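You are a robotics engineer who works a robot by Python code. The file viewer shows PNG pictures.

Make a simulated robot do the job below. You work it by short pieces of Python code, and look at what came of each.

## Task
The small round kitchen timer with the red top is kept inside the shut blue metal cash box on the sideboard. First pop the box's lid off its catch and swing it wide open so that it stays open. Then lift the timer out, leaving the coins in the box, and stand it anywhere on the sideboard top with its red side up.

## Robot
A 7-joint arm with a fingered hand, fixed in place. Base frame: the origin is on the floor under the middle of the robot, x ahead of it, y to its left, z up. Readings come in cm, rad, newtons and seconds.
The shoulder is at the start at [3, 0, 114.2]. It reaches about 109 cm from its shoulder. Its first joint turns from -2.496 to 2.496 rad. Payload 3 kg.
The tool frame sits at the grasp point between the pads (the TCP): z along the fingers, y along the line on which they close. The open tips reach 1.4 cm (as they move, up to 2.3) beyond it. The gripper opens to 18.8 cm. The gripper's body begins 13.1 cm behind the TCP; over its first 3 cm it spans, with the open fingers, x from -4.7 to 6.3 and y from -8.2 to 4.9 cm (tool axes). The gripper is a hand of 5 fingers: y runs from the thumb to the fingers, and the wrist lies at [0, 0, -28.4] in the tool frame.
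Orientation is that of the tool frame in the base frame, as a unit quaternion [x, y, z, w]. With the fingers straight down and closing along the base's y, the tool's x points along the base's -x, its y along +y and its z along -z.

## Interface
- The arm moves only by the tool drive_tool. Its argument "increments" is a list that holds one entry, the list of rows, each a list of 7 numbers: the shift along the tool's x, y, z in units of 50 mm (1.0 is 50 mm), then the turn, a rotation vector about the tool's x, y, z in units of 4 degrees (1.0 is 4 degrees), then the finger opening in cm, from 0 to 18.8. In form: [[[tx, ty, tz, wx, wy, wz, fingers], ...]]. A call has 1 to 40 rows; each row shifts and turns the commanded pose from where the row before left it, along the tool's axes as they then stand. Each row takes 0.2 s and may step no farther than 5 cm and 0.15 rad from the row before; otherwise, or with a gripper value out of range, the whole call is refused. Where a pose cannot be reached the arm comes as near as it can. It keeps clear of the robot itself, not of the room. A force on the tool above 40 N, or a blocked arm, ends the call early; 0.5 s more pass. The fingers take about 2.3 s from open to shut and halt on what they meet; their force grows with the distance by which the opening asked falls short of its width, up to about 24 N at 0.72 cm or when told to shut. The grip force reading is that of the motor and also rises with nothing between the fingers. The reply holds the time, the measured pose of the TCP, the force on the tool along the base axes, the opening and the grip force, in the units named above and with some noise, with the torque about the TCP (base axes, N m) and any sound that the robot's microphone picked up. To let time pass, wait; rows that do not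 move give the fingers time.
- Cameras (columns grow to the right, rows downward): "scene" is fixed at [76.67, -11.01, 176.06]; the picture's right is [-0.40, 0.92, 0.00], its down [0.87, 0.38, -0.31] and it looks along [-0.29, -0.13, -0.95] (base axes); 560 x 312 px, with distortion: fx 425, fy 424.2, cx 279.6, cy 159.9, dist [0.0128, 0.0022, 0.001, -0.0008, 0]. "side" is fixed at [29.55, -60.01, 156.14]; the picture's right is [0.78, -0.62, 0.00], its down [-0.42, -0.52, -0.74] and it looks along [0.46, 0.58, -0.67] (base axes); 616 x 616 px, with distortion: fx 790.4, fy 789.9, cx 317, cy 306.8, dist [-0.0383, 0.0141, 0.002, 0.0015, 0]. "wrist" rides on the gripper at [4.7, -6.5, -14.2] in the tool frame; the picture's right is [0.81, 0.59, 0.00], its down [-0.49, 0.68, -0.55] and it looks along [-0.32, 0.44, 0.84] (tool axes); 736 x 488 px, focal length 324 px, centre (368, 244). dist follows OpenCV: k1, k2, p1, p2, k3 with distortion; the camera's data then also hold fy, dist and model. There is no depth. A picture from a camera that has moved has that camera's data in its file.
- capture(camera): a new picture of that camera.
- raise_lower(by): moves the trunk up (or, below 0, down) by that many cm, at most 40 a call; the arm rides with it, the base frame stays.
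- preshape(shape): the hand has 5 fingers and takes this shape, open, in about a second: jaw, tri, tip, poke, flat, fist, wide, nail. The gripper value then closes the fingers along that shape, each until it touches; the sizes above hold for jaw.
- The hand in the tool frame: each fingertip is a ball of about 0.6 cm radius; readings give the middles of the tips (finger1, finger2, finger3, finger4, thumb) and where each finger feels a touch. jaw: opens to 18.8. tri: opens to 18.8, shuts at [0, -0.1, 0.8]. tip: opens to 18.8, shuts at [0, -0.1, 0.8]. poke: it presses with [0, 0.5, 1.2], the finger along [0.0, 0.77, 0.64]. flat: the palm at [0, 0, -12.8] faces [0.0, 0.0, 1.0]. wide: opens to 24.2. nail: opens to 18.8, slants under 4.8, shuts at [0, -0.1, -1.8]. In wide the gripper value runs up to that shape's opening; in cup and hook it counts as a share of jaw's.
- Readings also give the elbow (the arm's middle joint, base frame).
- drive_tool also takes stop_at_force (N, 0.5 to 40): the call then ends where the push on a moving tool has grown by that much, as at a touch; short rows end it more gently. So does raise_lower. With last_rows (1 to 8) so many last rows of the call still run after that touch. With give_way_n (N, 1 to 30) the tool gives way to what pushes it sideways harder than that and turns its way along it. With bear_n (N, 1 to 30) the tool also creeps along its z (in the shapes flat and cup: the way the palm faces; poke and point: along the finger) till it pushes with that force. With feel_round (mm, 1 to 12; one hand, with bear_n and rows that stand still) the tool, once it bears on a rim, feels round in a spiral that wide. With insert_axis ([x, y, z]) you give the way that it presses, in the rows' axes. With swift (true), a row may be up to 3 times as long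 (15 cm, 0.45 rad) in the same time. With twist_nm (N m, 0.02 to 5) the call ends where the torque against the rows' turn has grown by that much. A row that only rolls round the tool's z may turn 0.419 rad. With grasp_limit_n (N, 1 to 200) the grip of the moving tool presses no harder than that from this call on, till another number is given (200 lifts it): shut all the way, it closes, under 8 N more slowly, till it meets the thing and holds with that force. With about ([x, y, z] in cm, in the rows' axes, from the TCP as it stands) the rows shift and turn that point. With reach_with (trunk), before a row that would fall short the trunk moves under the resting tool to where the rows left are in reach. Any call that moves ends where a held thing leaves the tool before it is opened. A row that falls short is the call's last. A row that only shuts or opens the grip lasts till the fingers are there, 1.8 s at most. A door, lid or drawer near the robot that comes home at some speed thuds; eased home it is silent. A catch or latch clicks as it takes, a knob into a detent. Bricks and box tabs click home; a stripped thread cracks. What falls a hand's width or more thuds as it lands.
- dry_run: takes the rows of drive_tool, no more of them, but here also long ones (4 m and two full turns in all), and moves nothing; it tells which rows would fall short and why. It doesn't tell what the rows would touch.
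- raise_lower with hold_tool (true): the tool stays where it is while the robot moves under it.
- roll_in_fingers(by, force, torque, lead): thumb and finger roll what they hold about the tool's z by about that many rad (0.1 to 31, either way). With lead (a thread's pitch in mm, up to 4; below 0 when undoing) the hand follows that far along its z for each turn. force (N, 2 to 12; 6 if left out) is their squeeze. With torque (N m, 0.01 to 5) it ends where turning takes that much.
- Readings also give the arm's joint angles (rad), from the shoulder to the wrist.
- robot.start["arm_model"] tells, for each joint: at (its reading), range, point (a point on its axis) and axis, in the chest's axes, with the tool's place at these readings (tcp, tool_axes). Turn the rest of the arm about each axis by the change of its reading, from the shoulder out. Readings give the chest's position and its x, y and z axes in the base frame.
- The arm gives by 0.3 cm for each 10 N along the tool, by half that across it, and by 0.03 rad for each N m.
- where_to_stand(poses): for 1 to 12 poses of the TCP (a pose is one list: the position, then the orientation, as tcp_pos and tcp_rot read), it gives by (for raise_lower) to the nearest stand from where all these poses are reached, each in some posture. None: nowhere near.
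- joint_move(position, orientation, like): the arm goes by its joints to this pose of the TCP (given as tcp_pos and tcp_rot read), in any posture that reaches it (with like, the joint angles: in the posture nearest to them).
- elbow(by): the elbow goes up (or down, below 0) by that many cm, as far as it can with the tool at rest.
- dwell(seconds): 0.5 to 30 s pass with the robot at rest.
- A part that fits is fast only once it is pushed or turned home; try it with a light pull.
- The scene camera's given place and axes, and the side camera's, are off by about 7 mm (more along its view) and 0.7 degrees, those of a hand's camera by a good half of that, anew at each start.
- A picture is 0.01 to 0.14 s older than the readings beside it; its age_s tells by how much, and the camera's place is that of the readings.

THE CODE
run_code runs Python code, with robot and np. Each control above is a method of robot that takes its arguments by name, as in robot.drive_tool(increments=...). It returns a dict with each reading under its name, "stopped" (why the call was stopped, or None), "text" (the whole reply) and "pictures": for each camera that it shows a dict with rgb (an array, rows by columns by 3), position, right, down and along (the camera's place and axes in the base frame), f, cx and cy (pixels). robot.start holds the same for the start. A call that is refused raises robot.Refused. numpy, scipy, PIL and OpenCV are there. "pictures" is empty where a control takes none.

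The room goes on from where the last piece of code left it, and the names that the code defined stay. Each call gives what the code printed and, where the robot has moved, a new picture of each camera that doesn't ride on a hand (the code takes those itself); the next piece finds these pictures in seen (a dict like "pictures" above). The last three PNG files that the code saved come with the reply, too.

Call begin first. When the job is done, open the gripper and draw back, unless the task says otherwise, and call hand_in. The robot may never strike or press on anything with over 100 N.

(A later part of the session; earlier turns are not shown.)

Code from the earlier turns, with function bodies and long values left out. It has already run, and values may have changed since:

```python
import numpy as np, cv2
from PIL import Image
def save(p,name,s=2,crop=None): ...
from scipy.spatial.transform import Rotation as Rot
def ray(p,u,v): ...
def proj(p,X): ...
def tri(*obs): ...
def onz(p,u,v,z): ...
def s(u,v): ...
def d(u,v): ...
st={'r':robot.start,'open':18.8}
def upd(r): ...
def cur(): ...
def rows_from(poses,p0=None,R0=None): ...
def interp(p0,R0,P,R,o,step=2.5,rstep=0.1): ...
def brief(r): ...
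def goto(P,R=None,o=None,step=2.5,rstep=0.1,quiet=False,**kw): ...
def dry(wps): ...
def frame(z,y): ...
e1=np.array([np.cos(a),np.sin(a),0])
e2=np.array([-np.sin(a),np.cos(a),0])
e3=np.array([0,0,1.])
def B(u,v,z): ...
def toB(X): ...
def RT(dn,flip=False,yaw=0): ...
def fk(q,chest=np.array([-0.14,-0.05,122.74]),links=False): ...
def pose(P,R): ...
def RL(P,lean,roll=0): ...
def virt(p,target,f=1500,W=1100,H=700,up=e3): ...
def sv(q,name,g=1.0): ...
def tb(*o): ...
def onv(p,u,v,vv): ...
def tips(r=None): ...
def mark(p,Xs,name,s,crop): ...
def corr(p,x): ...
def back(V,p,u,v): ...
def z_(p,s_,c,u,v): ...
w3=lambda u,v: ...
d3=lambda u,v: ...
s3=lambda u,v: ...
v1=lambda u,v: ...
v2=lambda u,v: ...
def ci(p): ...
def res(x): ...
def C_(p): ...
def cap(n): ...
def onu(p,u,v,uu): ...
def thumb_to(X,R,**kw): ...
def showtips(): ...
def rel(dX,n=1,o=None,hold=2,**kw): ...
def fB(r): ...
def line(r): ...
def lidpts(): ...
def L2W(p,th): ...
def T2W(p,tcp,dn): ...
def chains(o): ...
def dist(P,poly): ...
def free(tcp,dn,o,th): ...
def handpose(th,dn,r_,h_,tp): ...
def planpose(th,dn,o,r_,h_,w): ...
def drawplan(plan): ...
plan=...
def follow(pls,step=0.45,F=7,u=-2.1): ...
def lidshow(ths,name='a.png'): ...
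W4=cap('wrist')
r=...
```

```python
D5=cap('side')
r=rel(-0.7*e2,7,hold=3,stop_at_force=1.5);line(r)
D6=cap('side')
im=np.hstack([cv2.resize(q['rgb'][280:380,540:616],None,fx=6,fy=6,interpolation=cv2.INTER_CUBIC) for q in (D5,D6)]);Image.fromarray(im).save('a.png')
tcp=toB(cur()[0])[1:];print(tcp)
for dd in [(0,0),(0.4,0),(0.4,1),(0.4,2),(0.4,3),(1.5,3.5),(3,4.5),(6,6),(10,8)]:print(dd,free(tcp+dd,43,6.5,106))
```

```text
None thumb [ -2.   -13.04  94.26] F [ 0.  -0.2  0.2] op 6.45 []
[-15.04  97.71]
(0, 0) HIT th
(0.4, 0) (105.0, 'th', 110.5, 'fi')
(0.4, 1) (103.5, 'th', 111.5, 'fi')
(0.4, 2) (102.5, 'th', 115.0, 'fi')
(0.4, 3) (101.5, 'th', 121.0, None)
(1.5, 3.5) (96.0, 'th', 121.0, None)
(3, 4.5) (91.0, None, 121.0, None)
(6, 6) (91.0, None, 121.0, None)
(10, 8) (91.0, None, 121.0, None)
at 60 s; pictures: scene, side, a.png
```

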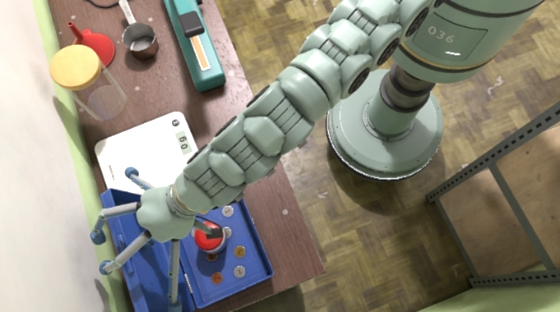

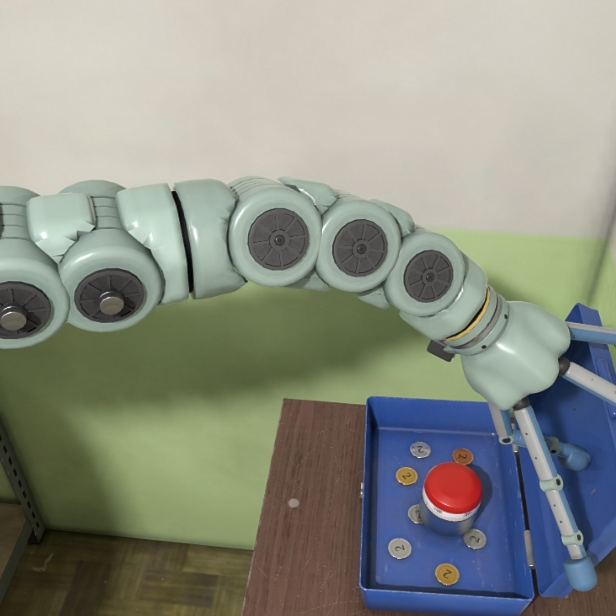

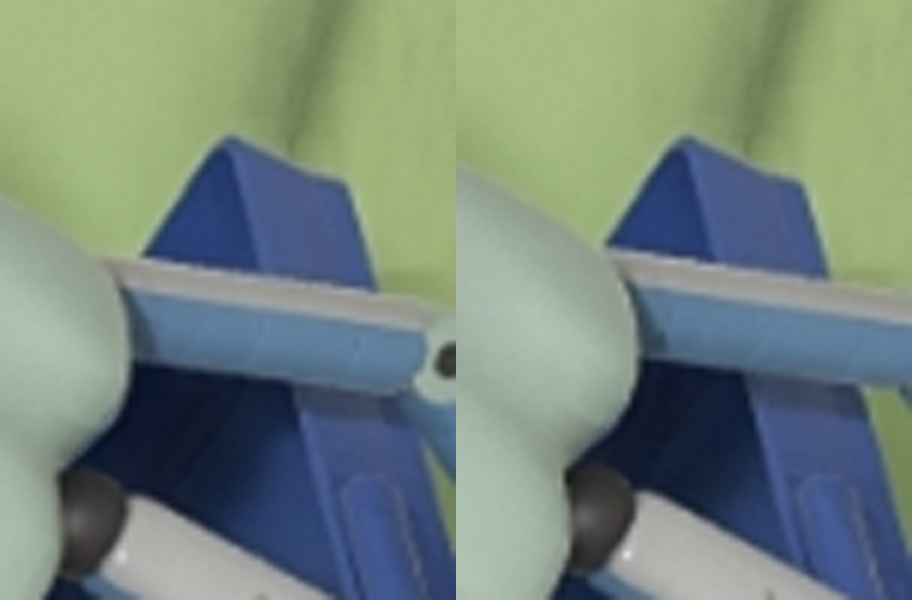

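```python
r=rel(0.3*e2+3.6*e3,9,stop_at_force=3);line(r)
if not r['stopped']:
    r=rel(4*e2+1.3*e3,8,stop_at_force=3);line(r)
if not r['stopped']:
    r=goto(B(-2,3,106),RT(55),step=1.5);line(r)
    r=goto(B(0,6,100),RT(68),step=1.5);line(r)
W7=cap('wrist');V7=virt(W7,B(0,0,83),700,1100,900);sv(V7,'a.png',0.8)
```

```text
None thumb [ -1.93 -12.75  97.82] F [-0.3 -0.1 -0. ] op 6.45 []
None thumb [-1.96 -8.81 99.13] F [-0.1  0.2  0.2] op 6.45 []
{'stopped': None, 'clock': 66.8, 'tcp_pos': [66.84, -28.14, 106.01], 'tcp_rot': [0.876, 0.379, 0.115, 0.276], 'wrist_force': [0.6, -0.5, 0.7], 'torque': [-0.05, 0.01, 0.02], 'opening': 6.45, 'grip_force': 0.1}
   fingertips: [[13.67, -4.45, -1.73], [2.27, 3.01, 0.72], [-2.16, 3.06, 0.7], [-13.64, -4.47, -1.69], [0.0, -3.89, 0.88]]
   joint angles: [0.255, 0.304, 0.026, 0.321, 2.473, -0.161, -2.164]
   elbow: [38.72, -10.62, 144.75]
   joints allow a turn about the tool's z of: [5.236, -0.873]
None thumb [ -1.91   5.8  103.07] F [ 0.  -0.8  0.7] op 6.45 []
{'stopped': None, 'clock': 68.4, 'tcp_pos': [66.06, -24.75, 99.92], 'tcp_rot': [0.901, 0.39, 0.077, 0.175], 'wrist_force': [1.4, -1.0, 0.3], 'torque': [0.01, 0.02, -0.01], 'opening': 6.45, 'grip_force': 0.0}
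   fingertips: [[13.67, -4.45, -1.73], [2.27, 3.01, 0.72], [-2.16, 3.06, 0.7], [-13.64, -4.47, -1.69], [0.0, -3.89, 0.88]]
   joint angles: [0.058, 0.361, 0.183, 0.237, 2.709, -0.25, -2.534]
   elbow: [41.02, -11.44, 140.73]
   joints allow a turn about the tool's z of: [5.76, -0.524]
None thumb [ 0.04  9.28 97.64] F [ 0.2 -1.7  0.3] op 6.45 []
at 68 s; pictures: scene, side, a.png
```

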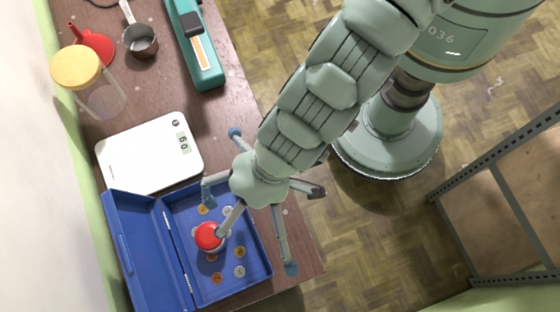

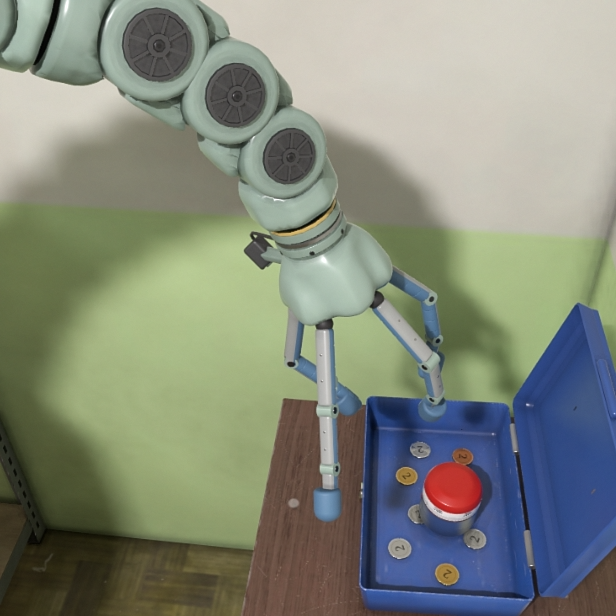

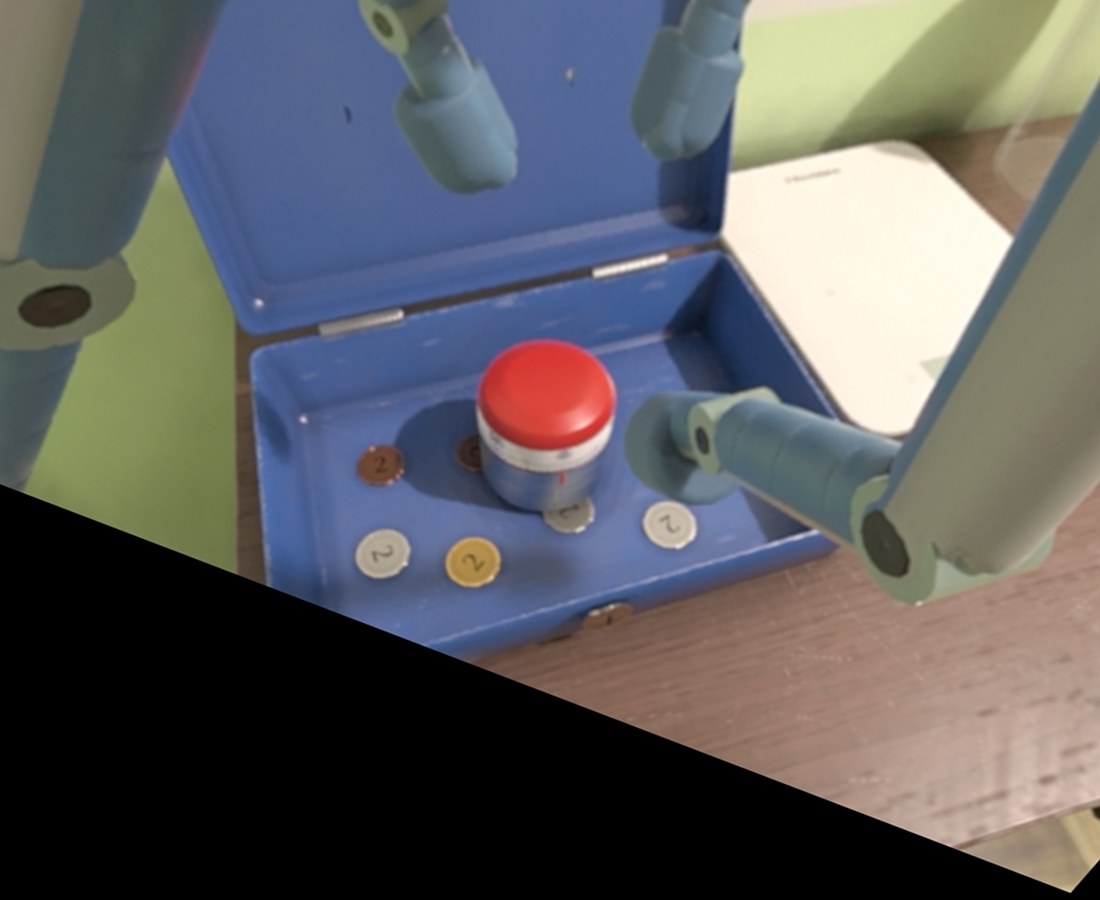

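```python
D7=cap('side');S7=cap('scene')
def redmask(p):
    im=p['rgb'].astype(float);return (im[...,0]>110)&(im[...,0]>2.0*im[...,1])&(im[...,0]>2.0*im[...,2])
def blob(p,near):
    n,l,stt,c=cv2.connectedComponentsWithStats(redmask(p).astype(np.uint8))
    k=1+np.argmin([np.linalg.norm(c[i]-near)+(1e3 if stt[i,4]<80 else 0) for i in range(1,n)]);return c[k],stt[k]
g=B(0,0,86)
bd=blob(D7,proj(D7,g)[0]);bw=blob(V7,proj(V7,g)[0]);bs=blob(S7,proj(S7,g)[0]);print(bd,bw,bs)
X,e=tri((D7,*bd[0]),(V7,*bw[0]));print(toB(X),e)
print('diam',bd[1][2]*((X-D7['position'])@D7['along'])/D7['f'],bw[1][2]*((X-V7['position'])@V7['along'])/V7['f'])
TC=toB(X)
def circ(c,rad,z,n=24):return [B(c[0]+rad*np.cos(t),c[1]+rad*np.sin(t),z) for t in np.linspace(0,2*np.pi,n,endpoint=False)]
Xs=circ(TC,2.9,85.7)+circ(TC,2.9,80.3)
mark(D7,Xs,'a.png',8,(390,430,510,570));mark(V7,Xs,'b.png',3,(400,290,700,570))
print('coin',tb((V7,473,562),(D7,406.5,476)),tb((V7,383,553),(D7,420,450)),tb((V7,669,524),(D7,399.5,548)))
```

```text
(array([453.0557041 , 487.68181818]), array([ 425,  462,   56,   52, 2244], dtype=int32)) (array([546.17188932, 395.2946674 ]), array([  480,   343,   134,   107, 10914], dtype=int32)) (array([206.22317597, 236.55150215]), array([195, 223,  27,  26, 466], dtype=int32))
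[-0.17 -1.45 85.47] [0.11, 0.11]
diam 5.984722127833187 6.111993353082467
coin (array([ 4.8 ,  3.15, 80.21]), [0.12, 0.12]) (array([ 8.79,  1.49, 80.13]), [0.08, 0.08]) (array([-4.78,  3.93, 80.37]), [0.14, 0.14])
at 68 s; pictures: a.png, b.png
```

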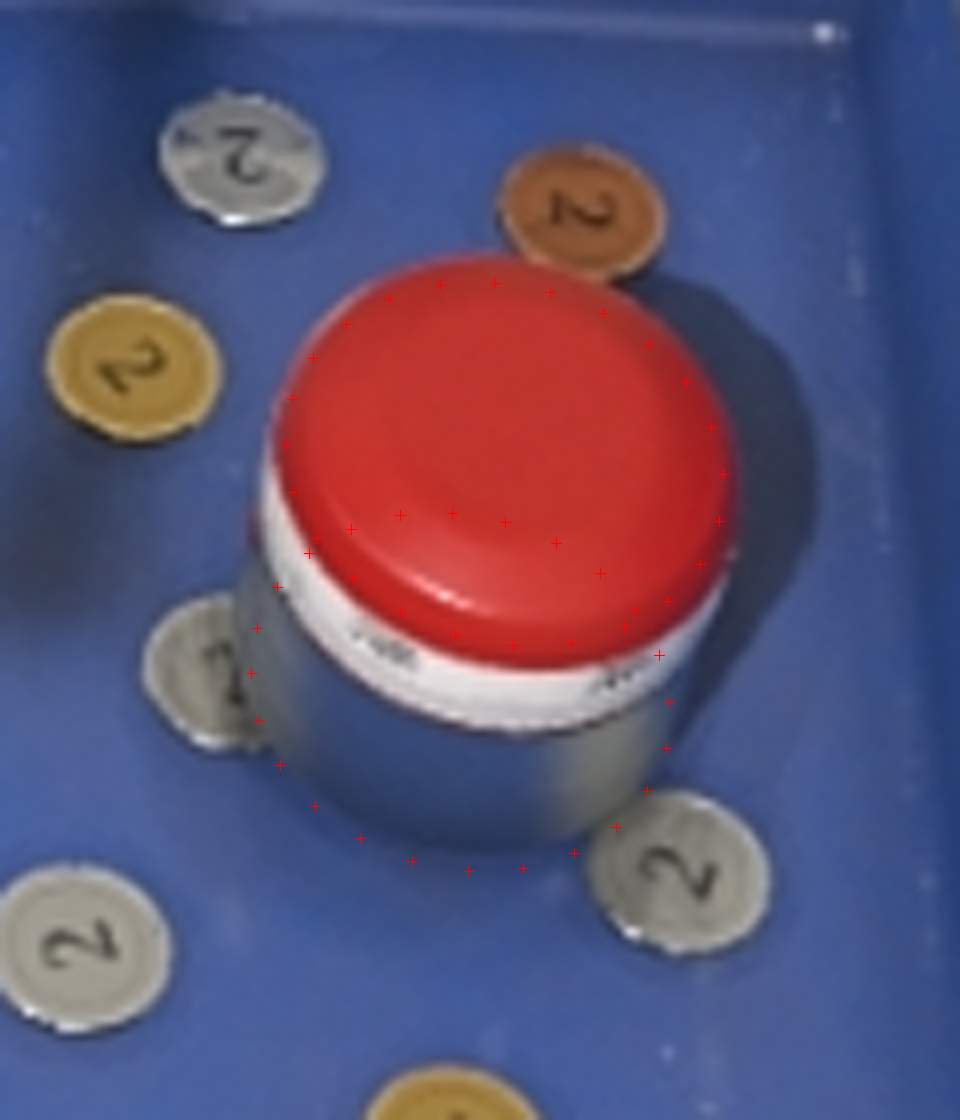

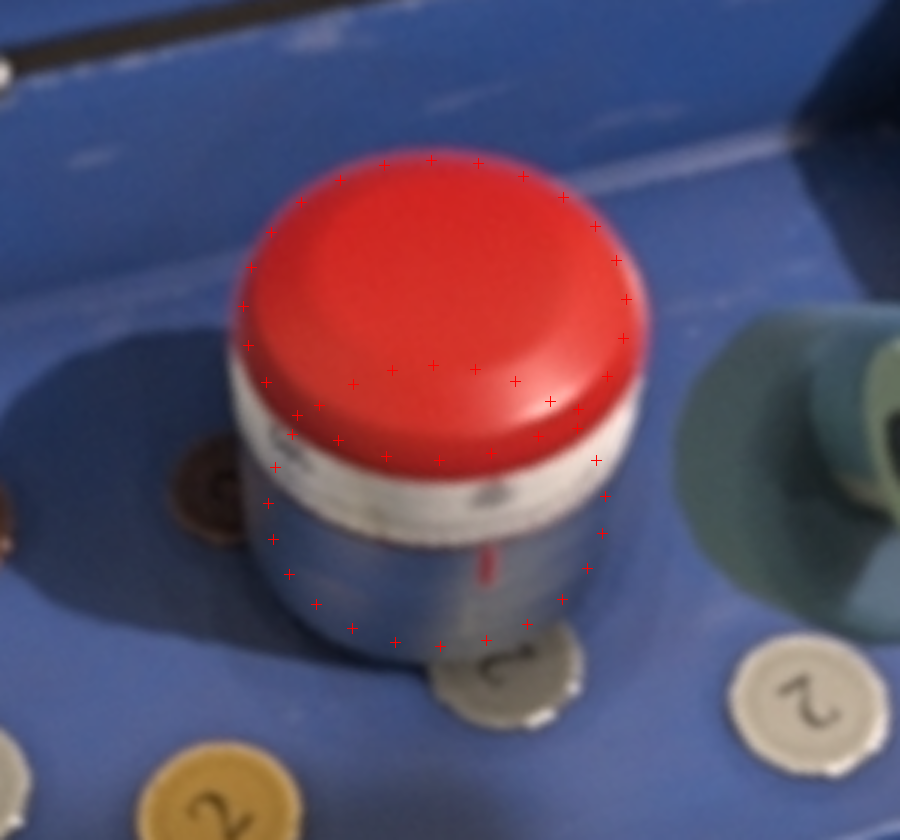

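```python
TU,TV=-0.15,-1.42
def hand3d(P,R,o):
    k=(o-5.9)/2;out=[]
    for i,ang in enumerate([-18,54,126,198,270]):
        dv=np.array([np.cos(np.radians(ang)),np.sin(np.radians(ang)),0])
        ch=[(3.9,-13),(7.3+.4*k,-6.8),(5+.75*k,-2.7),(3.6+k,.8)] if i==4 else [(3.9,-13),(6.8+.4*k,-6.3),(5.8+.75*k,-1.7),(3.6+k,.8)]
        ch=np.array([rr*dv+[0,0,zz] for rr,zz in ch])
        q=np.concatenate([np.linspace(a,b,12) for a,b in zip(ch[:-1],ch[1:])]);rad=np.full(len(q),0.8)
        ax=ch[3]-ch[2];ax/=np.linalg.norm(ax);ow=dv-ax*(dv@ax);ow/=np.linalg.norm(ow)
        pad=np.array([ch[3]-ax*t+0.45*ow for t in (0.5,1.0,1.5)])
        q=np.concatenate([q,pad]);rad=np.r_[rad,[1.15]*3]
        out.append((np.array([toB(x) for x in P+R.apply(q)]),rad))
    return out
def clear(P,R,o):
    res_=[]
    for q,rad in hand3d(P,R,o):
        dz=np.maximum(q[:,2]-85.3,0)
        m=min((np.hypot(q[:,1]-7.9,dz)-rad).min(),(np.hypot(q[:,1]+7.9,dz)-rad).min(),(np.hypot(q[:,0]-12.1,dz)-rad).min(),(np.hypot(q[:,0]+11.7,dz)-rad).min())
        res_.append((round(m,1),round((q[:,2]-rad-80.3).min(),1)))
    return [(float(a),float(b)) for a,b in res_]
G=B(TU,TV,83.0)
for roll in (0,20,40,56,-16):
    R=RL(G,21,roll);P=G-R.apply([0,0,0.8])
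    print(roll,clear(P,R,8.6),R.apply([0,-1,0])@e2,R.apply([0,-1,0])@e1)
for lean in (16,18,20,22):
    R=RL(G,lean,20);P=G-R.apply([0,0,0.8])
    print(lean,robot.where_to_stand(poses=[pose(P,R),pose(P+10*e3,R)])['text'])
R=RL(G,21,20);P=G-R.apply([0,0,0.8])
dry([(P+12*e3,R),(P,R)]);print(st['r']['trunk travel left (down, up)'])
```

```text
0 [(3.0, 1.0), (2.5, 3.3), (0.1, 3.3), (3.4, 1.0), (0.5, -0.1)] 0.8794403012427012 -0.3133004457207877
20 [(5.2, 1.7), (1.1, 3.6), (0.9, 2.8), (3.6, 0.4), (0.2, 0.0)] 0.9411821711490923 0.02777962019323053
40 [(5.1, 2.4), (0.2, 3.7), (2.3, 2.2), (2.6, -0.0), (0.8, 0.4)] 0.8894035808454224 0.36550905392841593
56 [(3.8, 2.9), (-0.0, 3.6), (3.7, 1.6), (1.2, -0.3), (1.8, 0.8)] 0.7699936635271646 0.6057647026524863
-16 [(1.6, 0.5), (3.8, 2.9), (-0.0, 3.6), (3.7, 1.6), (1.2, -0.0)] 0.7528710789974876 -0.5608163329852762
16 by: None
18 by: -10.0
20 by: 0.0
22 by: 0.0
would fall short: row 1, 2 (row 1: joint 5 at its end (1 is at the shoulder); short by 5.0 cm and 0.087 rad; another posture of the arm reaches the last pose; with reach_with the robot looks for a place from which the rows are in reach)
fingertips at the last pose, as now bent (base frame): [[76.8, -16.8, 85.6], [74.9, -30.5, 84.5], [71.8, -33.8, 84.0], [58.3, -36.7, 82.2], [68.7, -27.5, 81.8]]
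[-25.1, 23.9]
at 68 s; pictures: scene, side
```

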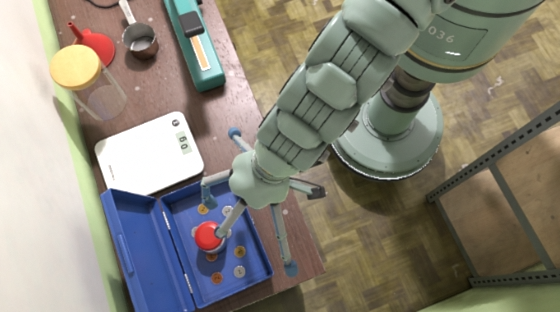

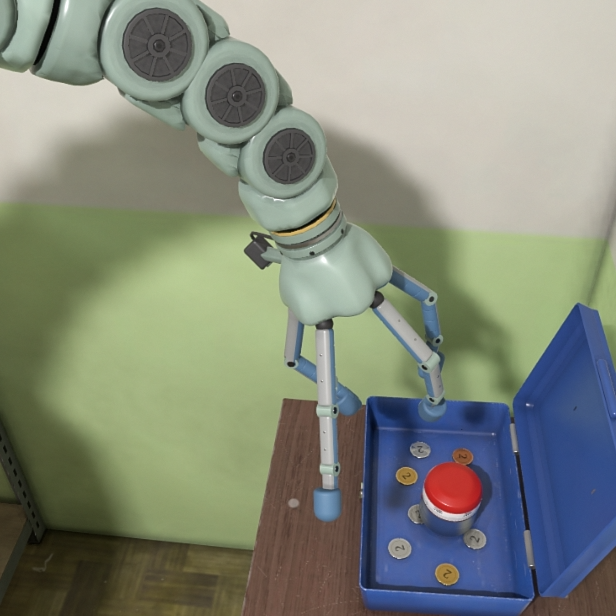

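```python
r=goto(B(-3,22,114),RT(68),quiet=True);line(r)
r=upd(robot.preshape(shape='jaw'));st['open']=18.8
r=goto(cur()[0],o=8.4,quiet=True)
RG=RL(G,20,20)
try:
    r=upd(robot.joint_move(position=list(map(float,B(-3,18,114))),orientation=list(map(float,RG.as_quat())),like=[0.3,0.15,0.0,0.35,0.0,0.3,0.8]));brief(r)
except robot.Refused as e:print(e)
G=B(TU,TV,83.4);PG=G-RG.apply([0,0,0.8])
dry([(B(0,6,102),RG),(PG+10*e3,RG),(PG,RG)]);
```

```text
None thumb [ -2.94  25.06 111.72] F [-0.1 -0.9 -0.3] op 6.45 []
{'stopped': None, 'clock': 78.8, 'tcp_pos': [55.23, -18.83, 113.94], 'tcp_rot': [0.906, 0.386, 0.121, 0.127], 'wrist_force': [0.3, -0.8, 0.6], 'torque': [0.01, 0.0, 0.04], 'opening': 8.39, 'grip_force': 0.0}
   fingertips: [[4.57, -1.48, 0.71], [2.78, 3.92, 0.79], [-2.84, 3.86, 0.78], [-4.57, -1.47, 0.75], [-0.03, -4.76, 0.69]]
   joint angles: [0.251, 0.159, 0.08, 0.401, -0.248, 0.239, 0.571]
   elbow: [28.72, -10.0, 155.43]
every row is in reach
fingertips at the last pose, as now bent (base frame): [[73.3, -25.5, 83.5], [75.7, -30.4, 85.0], [72.0, -34.6, 84.3], [67.1, -32.3, 82.5], [68.0, -26.7, 82.0]]
at 79 s; pictures: scene, side
```

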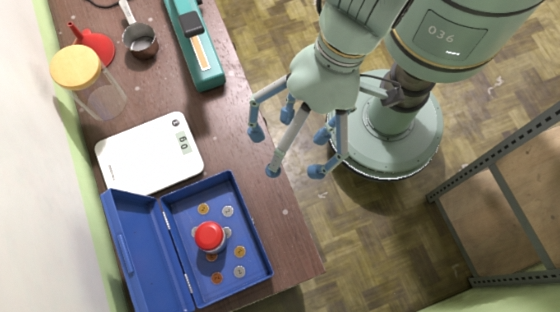

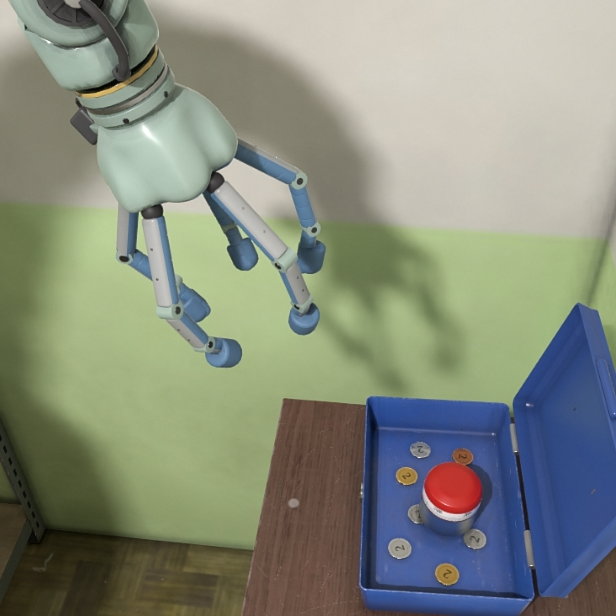

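```python
S8=cap('scene');D8=cap('side')
r=upd(robot.raise_lower(by=-8));brief(r)
r=goto(B(0,6,100),RG,quiet=True);line(r)
dry([(PG+7*e3,RG),(PG,RG)])
r=goto(PG+7*e3,RG,step=1.2,quiet=True);
r=goto(PG+6*e3,RG,step=1.2);showtips()
W9=cap('wrist');V9=virt(W9,B(TU,TV,85),800,1100,900);sv(V9,'a.png',0.8)
mark(cap('side'),tips(),'b.png',4,(340,350,580,616))
bw=blob(V9,proj(V9,B(TU,TV,85.5))[0]);print(bw,tb((D7,*bd[0]),(V9,*bw[0])))
```

```text
{'stopped': None, 'clock': 80.3, 'tcp_pos': [55.29, -18.65, 106.06], 'tcp_rot': [0.905, 0.387, 0.121, 0.128], 'wrist_force': [0.5, -0.2, 0.3], 'torque': [0.02, -0.03, 0.02], 'opening': 8.39, 'grip_force': 0.0}
   fingertips: [[4.57, -1.48, 0.71], [2.78, 3.92, 0.79], [-2.84, 3.86, 0.78], [-4.57, -1.47, 0.75], [-0.03, -4.76, 0.69]]
   joint angles: [0.255, 0.159, 0.075, 0.4, -0.236, 0.239, 0.564]
   elbow: [28.64, -10.07, 147.53]
None thumb [ 0.13 10.42 97.77] F [ 0.5 -0.5  0.6] op 8.39 []
every row is in reach
fingertips at the last pose, as now bent (base frame): [[73.4, -25.8, 83.5], [75.9, -30.8, 85.0], [72.1, -34.8, 84.3], [67.2, -32.5, 82.4], [68.1, -27.0, 81.9]]
{'stopped': None, 'clock': 85.0, 'tcp_pos': [71.17, -30.13, 90.23], 'tcp_rot': [0.905, 0.387, 0.118, 0.128], 'wrist_force': [-0.3, 0.7, -0.5], 'torque': [-0.01, 0.0, 0.04], 'opening': 8.39, 'grip_force': 0.1}
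   fingertips: [[4.57, -1.48, 0.71], [2.78, 3.92, 0.79], [-2.84, 3.86, 0.78], [-4.57, -1.47, 0.75], [-0.03, -4.76, 0.69]]
   joint angles: [0.202, 0.487, 0.147, 0.052, -0.003, 0.372, 0.264]
   elbow: [43.51, -16.39, 125.67]
   joints allow a turn about the tool's z of: [2.793, -3.491]
tips [[4.29, -0.18, 89.61], [2.38, -5.33, 91.07], [-3.2, -5.34, 90.42], [-4.78, -0.31, 88.53], [-0.2, 2.87, 88.04]]
(array([547.92084958, 437.68505373]), array([  431,   340,   240,   205, 35641], dtype=int32)) (array([-0.1 , -1.51, 85.47]), [0.03, 0.03])
at 85 s; pictures: scene, side, a.png, b.png
```

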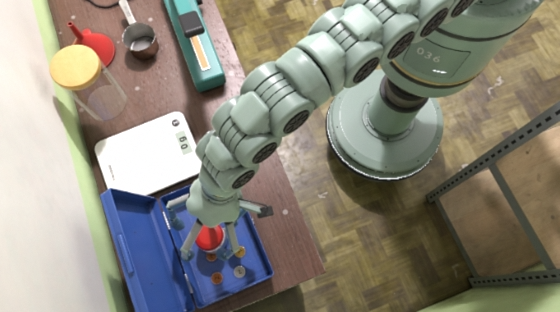

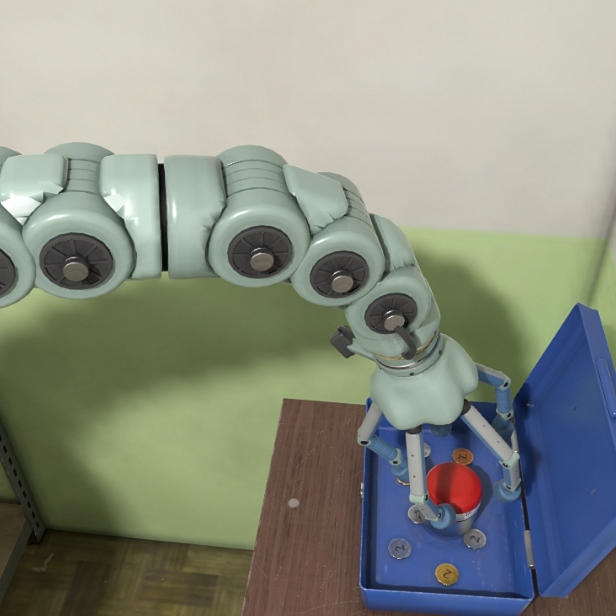

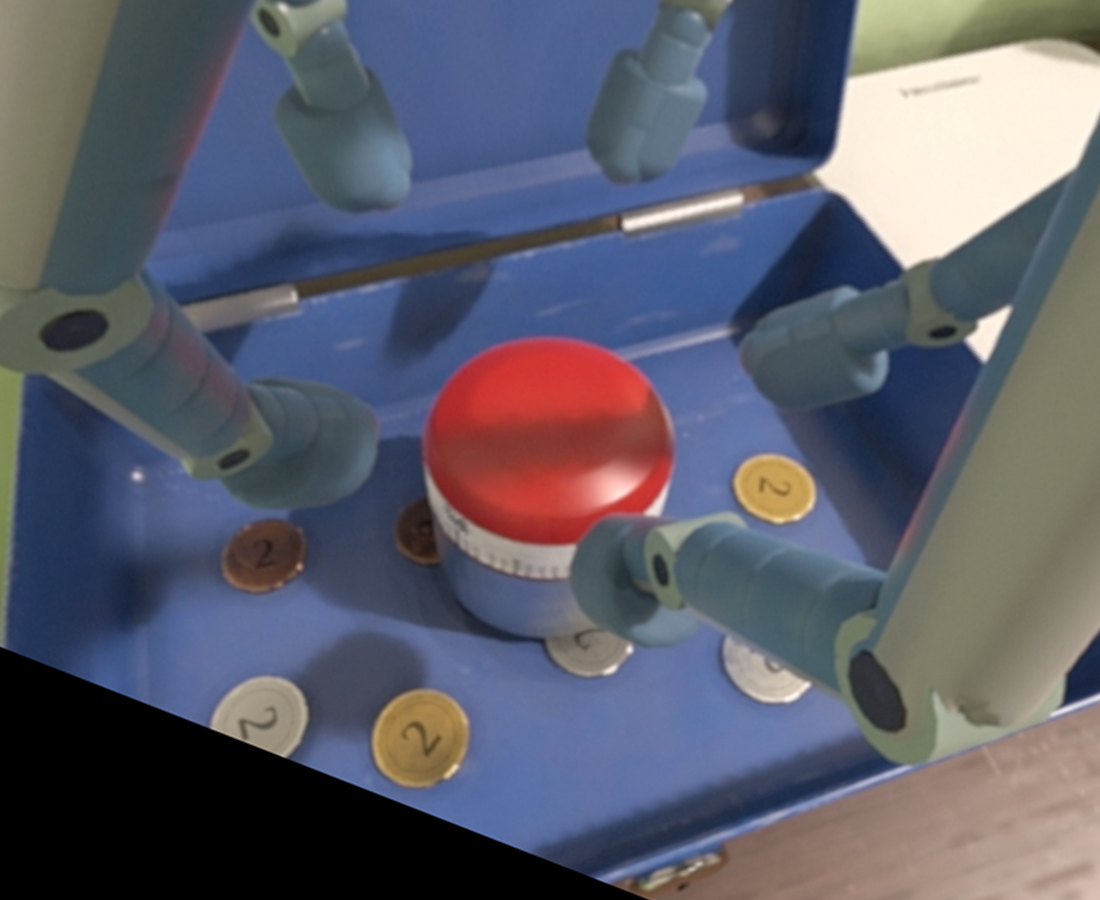

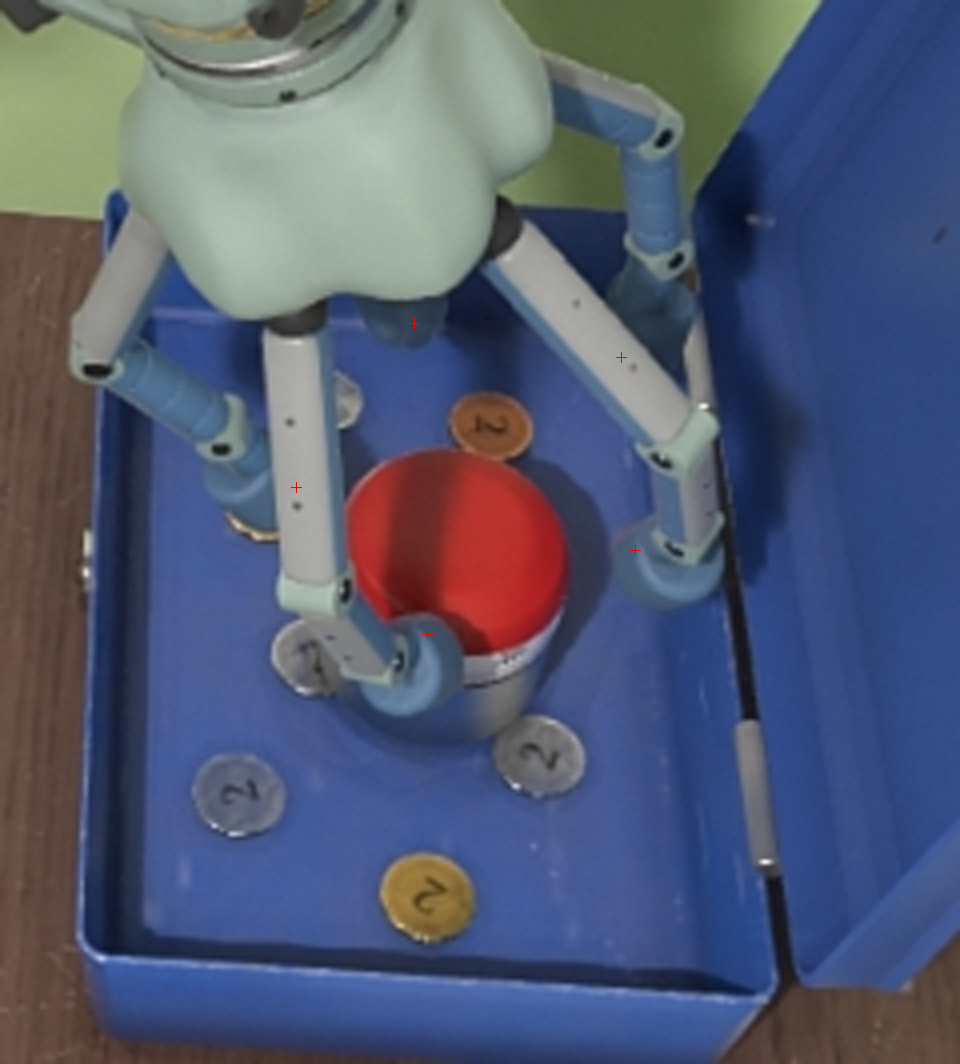

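```python
G=B(-0.1,-1.4,83.35);PG=G-RG.apply([0,0,0.8])
r=goto(PG,RG,step=0.4,stop_at_force=2.5);showtips()
W9=cap('wrist');V9=virt(W9,B(TU,TV,84),700,1100,900);sv(V9,'a.png',0.8)
mark(cap('side'),tips(),'b.png',4,(340,350,580,616))
```

```text
{'stopped': None, 'clock': 88.5, 'tcp_pos': [71.14, -29.61, 83.86], 'tcp_rot': [0.906, 0.388, 0.12, 0.124], 'wrist_force': [-0.2, -1.3, -0.1], 'torque': [-0.03, -0.04, 0.0], 'opening': 8.39, 'grip_force': 0.1}
   fingertips: [[4.57, -1.48, 0.71], [2.78, 3.92, 0.79], [-2.84, 3.86, 0.78], [-4.57, -1.47, 0.75], [-0.03, -4.76, 0.69]]
   joint angles: [0.208, 0.531, 0.141, 0.044, 0.042, 0.346, 0.26]
   elbow: [44.19, -16.38, 120.85]
   joints allow a turn about the tool's z of: [2.793, -3.491]
tips [[4.65, 0.22, 83.28], [2.74, -4.95, 84.7], [-2.83, -4.97, 84.01], [-4.42, 0.07, 82.13], [0.16, 3.27, 81.7]]
at 89 s; pictures: scene, side, a.png, b.png
```

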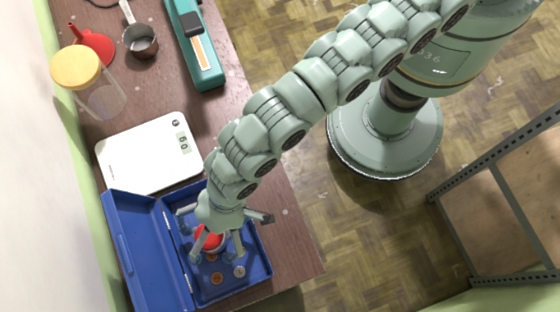

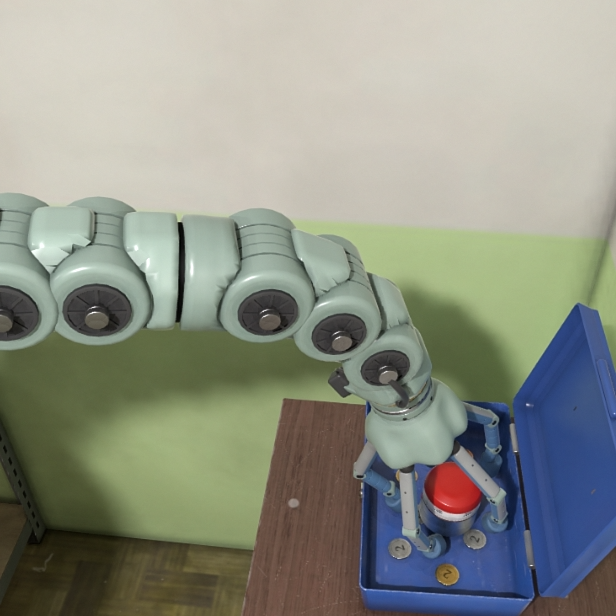

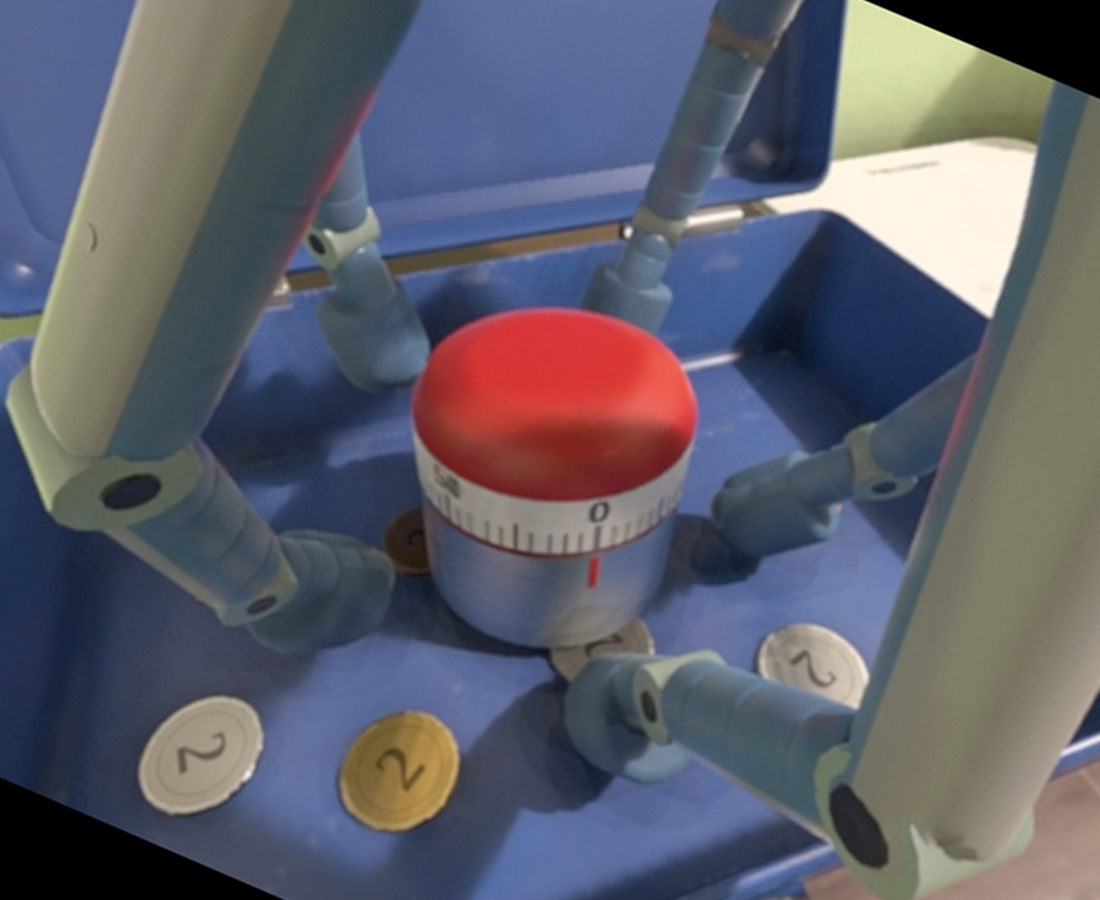

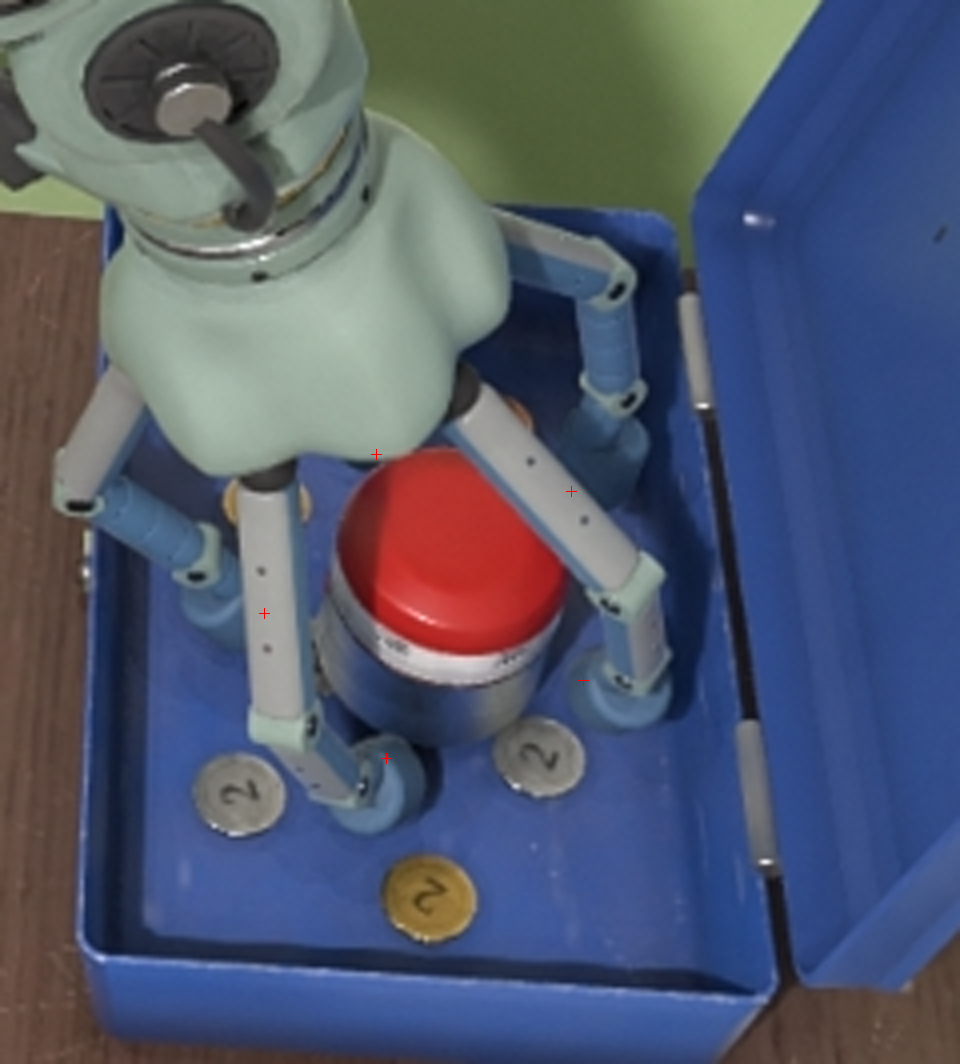

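```python
r=rel(-0.15*e1-0.17*e2,2,hold=2);showtips()
rows=[[0,0,0,0,0,0,o] for o in (7.8,7.3,6.9,6.6,6.3,6.0,5.6,5.2,4.5,4.5,4.5,4.5)]
r=upd(robot.drive_tool(increments=[rows],grasp_limit_n=10));st['open']=4.5;brief(r);showtips()
W10=cap('wrist');V10=virt(W10,B(TU,TV,84),700,1100,900);sv(V10,'a.png',0.8)
mark(cap('side'),tips(),'b.png',4,(340,350,580,616))
```

```text
tips [[4.48, 0.06, 83.35], [2.58, -5.11, 84.77], [-3.0, -5.13, 84.08], [-4.59, -0.09, 82.2], [-0.0, 3.11, 81.77]]
{'stopped': None, 'clock': 92.4, 'tcp_pos': [71.13, -29.84, 83.94], 'tcp_rot': [0.906, 0.387, 0.119, 0.123], 'wrist_force': [-0.5, -0.7, -0.3], 'torque': [-0.01, 0.07, -0.01], 'opening': 6.43, 'grip_force': 10.3}
   mean force: [0.1, 0.17, 0.12]
   fingertips: [[3.44, -1.08, 0.72], [2.12, 2.91, 0.71], [-1.99, 2.84, 0.72], [-3.32, -1.16, 0.55], [-0.07, -3.73, 0.76]]
   touch: [[3.0, -0.89, 0.69], [1.79, 2.67, 0.61], [-1.77, 2.55, 0.56], [-3.02, -1.03, 0.66], [-0.02, -3.53, 0.76]]
   joint angles: [0.213, 0.534, 0.14, 0.038, 0.045, 0.351, 0.257]
   elbow: [44.04, -16.42, 120.61]
   joints allow a turn about the tool's z of: [2.793, -3.491]
tips [[3.35, -0.34, 83.34], [1.93, -4.14, 84.44], [-2.15, -4.12, 83.92], [-3.38, -0.29, 82.66], [-0.06, 2.12, 82.04]]
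at 92 s; pictures: scene, side, a.png, b.png
```

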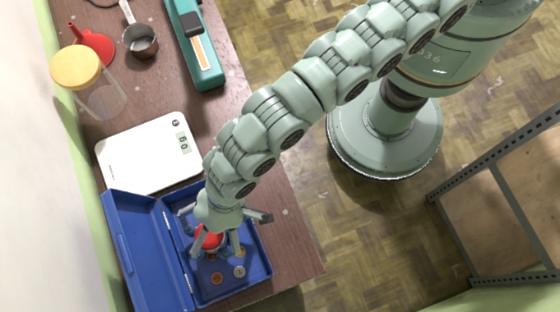

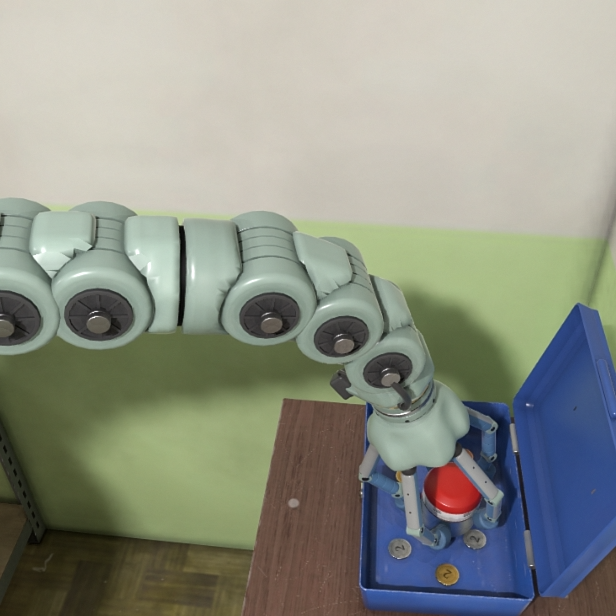

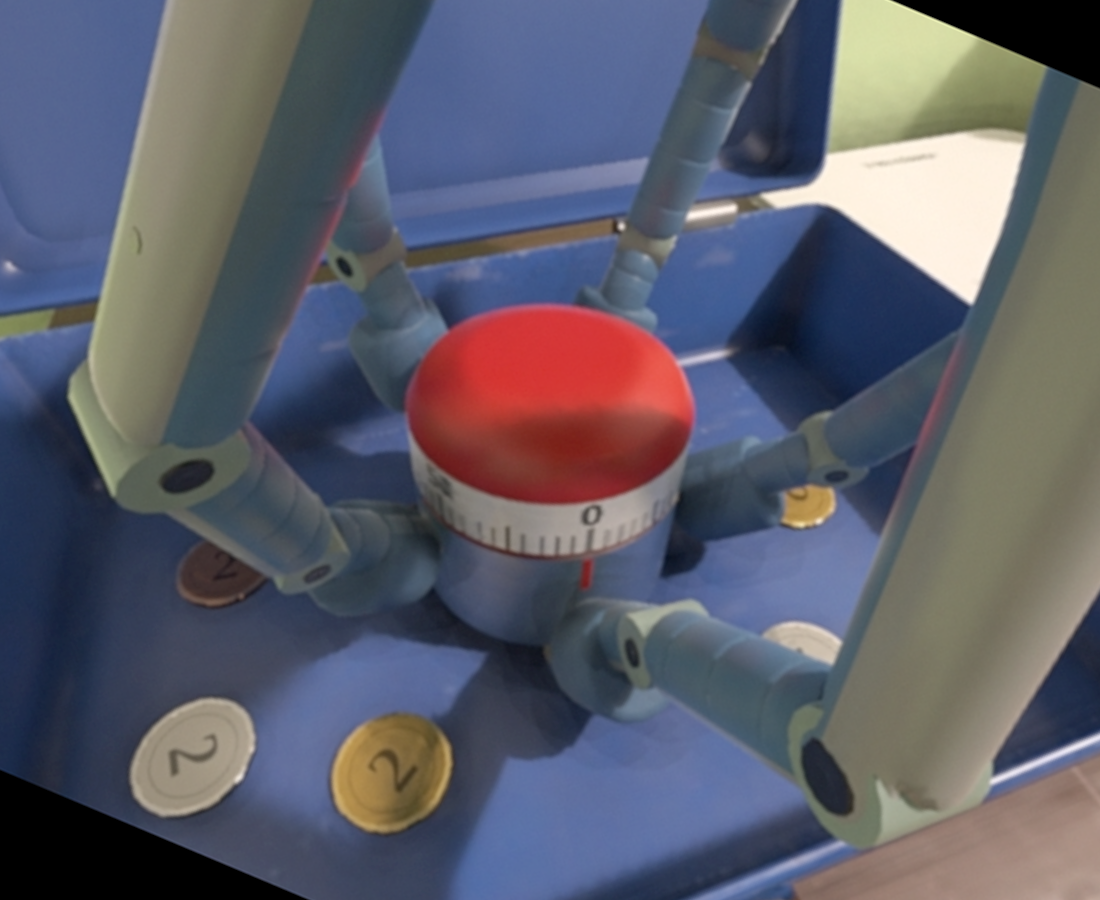

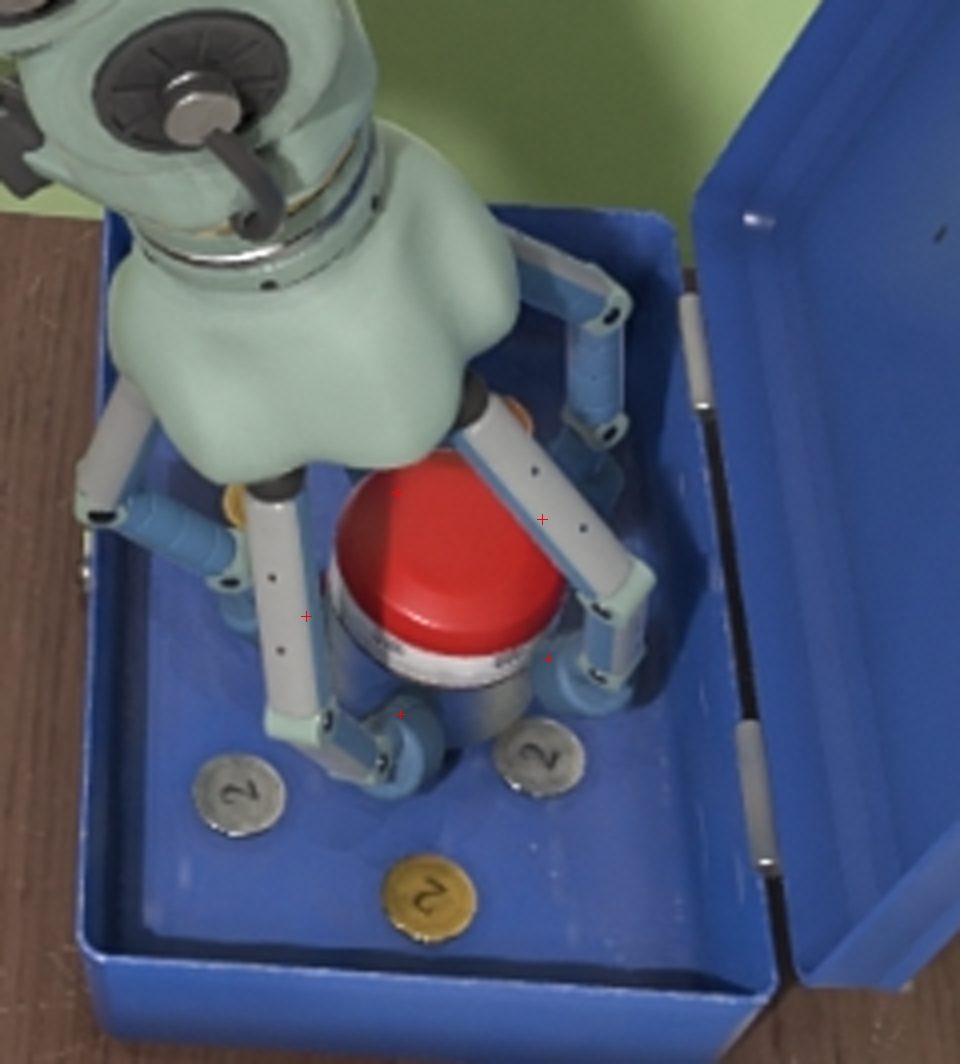

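```python
PGm,RGm=cur()
r=rel(2*e3,6,hold=3);line(r)
r=rel(7.5*e3+1.0*e2,12,hold=3);brief(r)
W11=cap('wrist')
Image.fromarray(np.vstack([W10['rgb'],W11['rgb']])).save('a.png')
save(cap('side'),'b.png',4,(340,350,580,616))
PL=B(-22.5,11,83.6)
Rz=Rot.from_euler('z',-12,degrees=True)
dry([(B(-5,8,94),RGm),(PL+10*e3,Rz*RGm),(PL,Rz*RGm)]);
```

```text
None thumb [-0.08  2.13 84.1 ] F [ 0.1 -0.1 -1.7] op 6.4 ['touch: [[3.0, -0.87, 0.74], [1.77, 2.59, 0.65], [-1.74, 2.47, 0.53], [-2.94, -1.07, 0.66], [-0.06, -3.4, 0.81]]']
{'stopped': None, 'clock': 97.8, 'tcp_pos': [70.4, -29.13, 93.34], 'tcp_rot': [0.906, 0.387, 0.119, 0.124], 'wrist_force': [0.6, -0.9, -2.6], 'torque': [0.03, 0.0, -0.03], 'opening': 6.32, 'grip_force': 10.0}
   mean force: [0.32, 0.22, -1.95]
   fingertips: [[3.29, -1.1, 0.69], [2.12, 2.84, 0.73], [-1.99, 2.84, 0.72], [-3.32, -1.12, 0.67], [-0.07, -3.73, 0.76]]
   touch: [[3.0, -0.88, 0.66], [1.83, 2.63, 0.58], [-1.79, 2.5, 0.62], [-3.01, -0.96, 0.77], [-0.01, -3.39, 0.8]]
   joint angles: [0.188, 0.452, 0.154, 0.079, -0.035, 0.374, 0.274]
   elbow: [42.72, -15.72, 128.92]
   joints allow a turn about the tool's z of: [2.793, -3.491]
every row is in reach
fingertips at the last pose, as now bent (base frame): [[49.3, -35.1, 83.0], [50.4, -38.9, 84.1], [47.0, -41.3, 83.6], [44.0, -38.9, 82.2], [45.3, -34.9, 81.8]]
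at 98 s; pictures: scene, side, a.png, b.png
```

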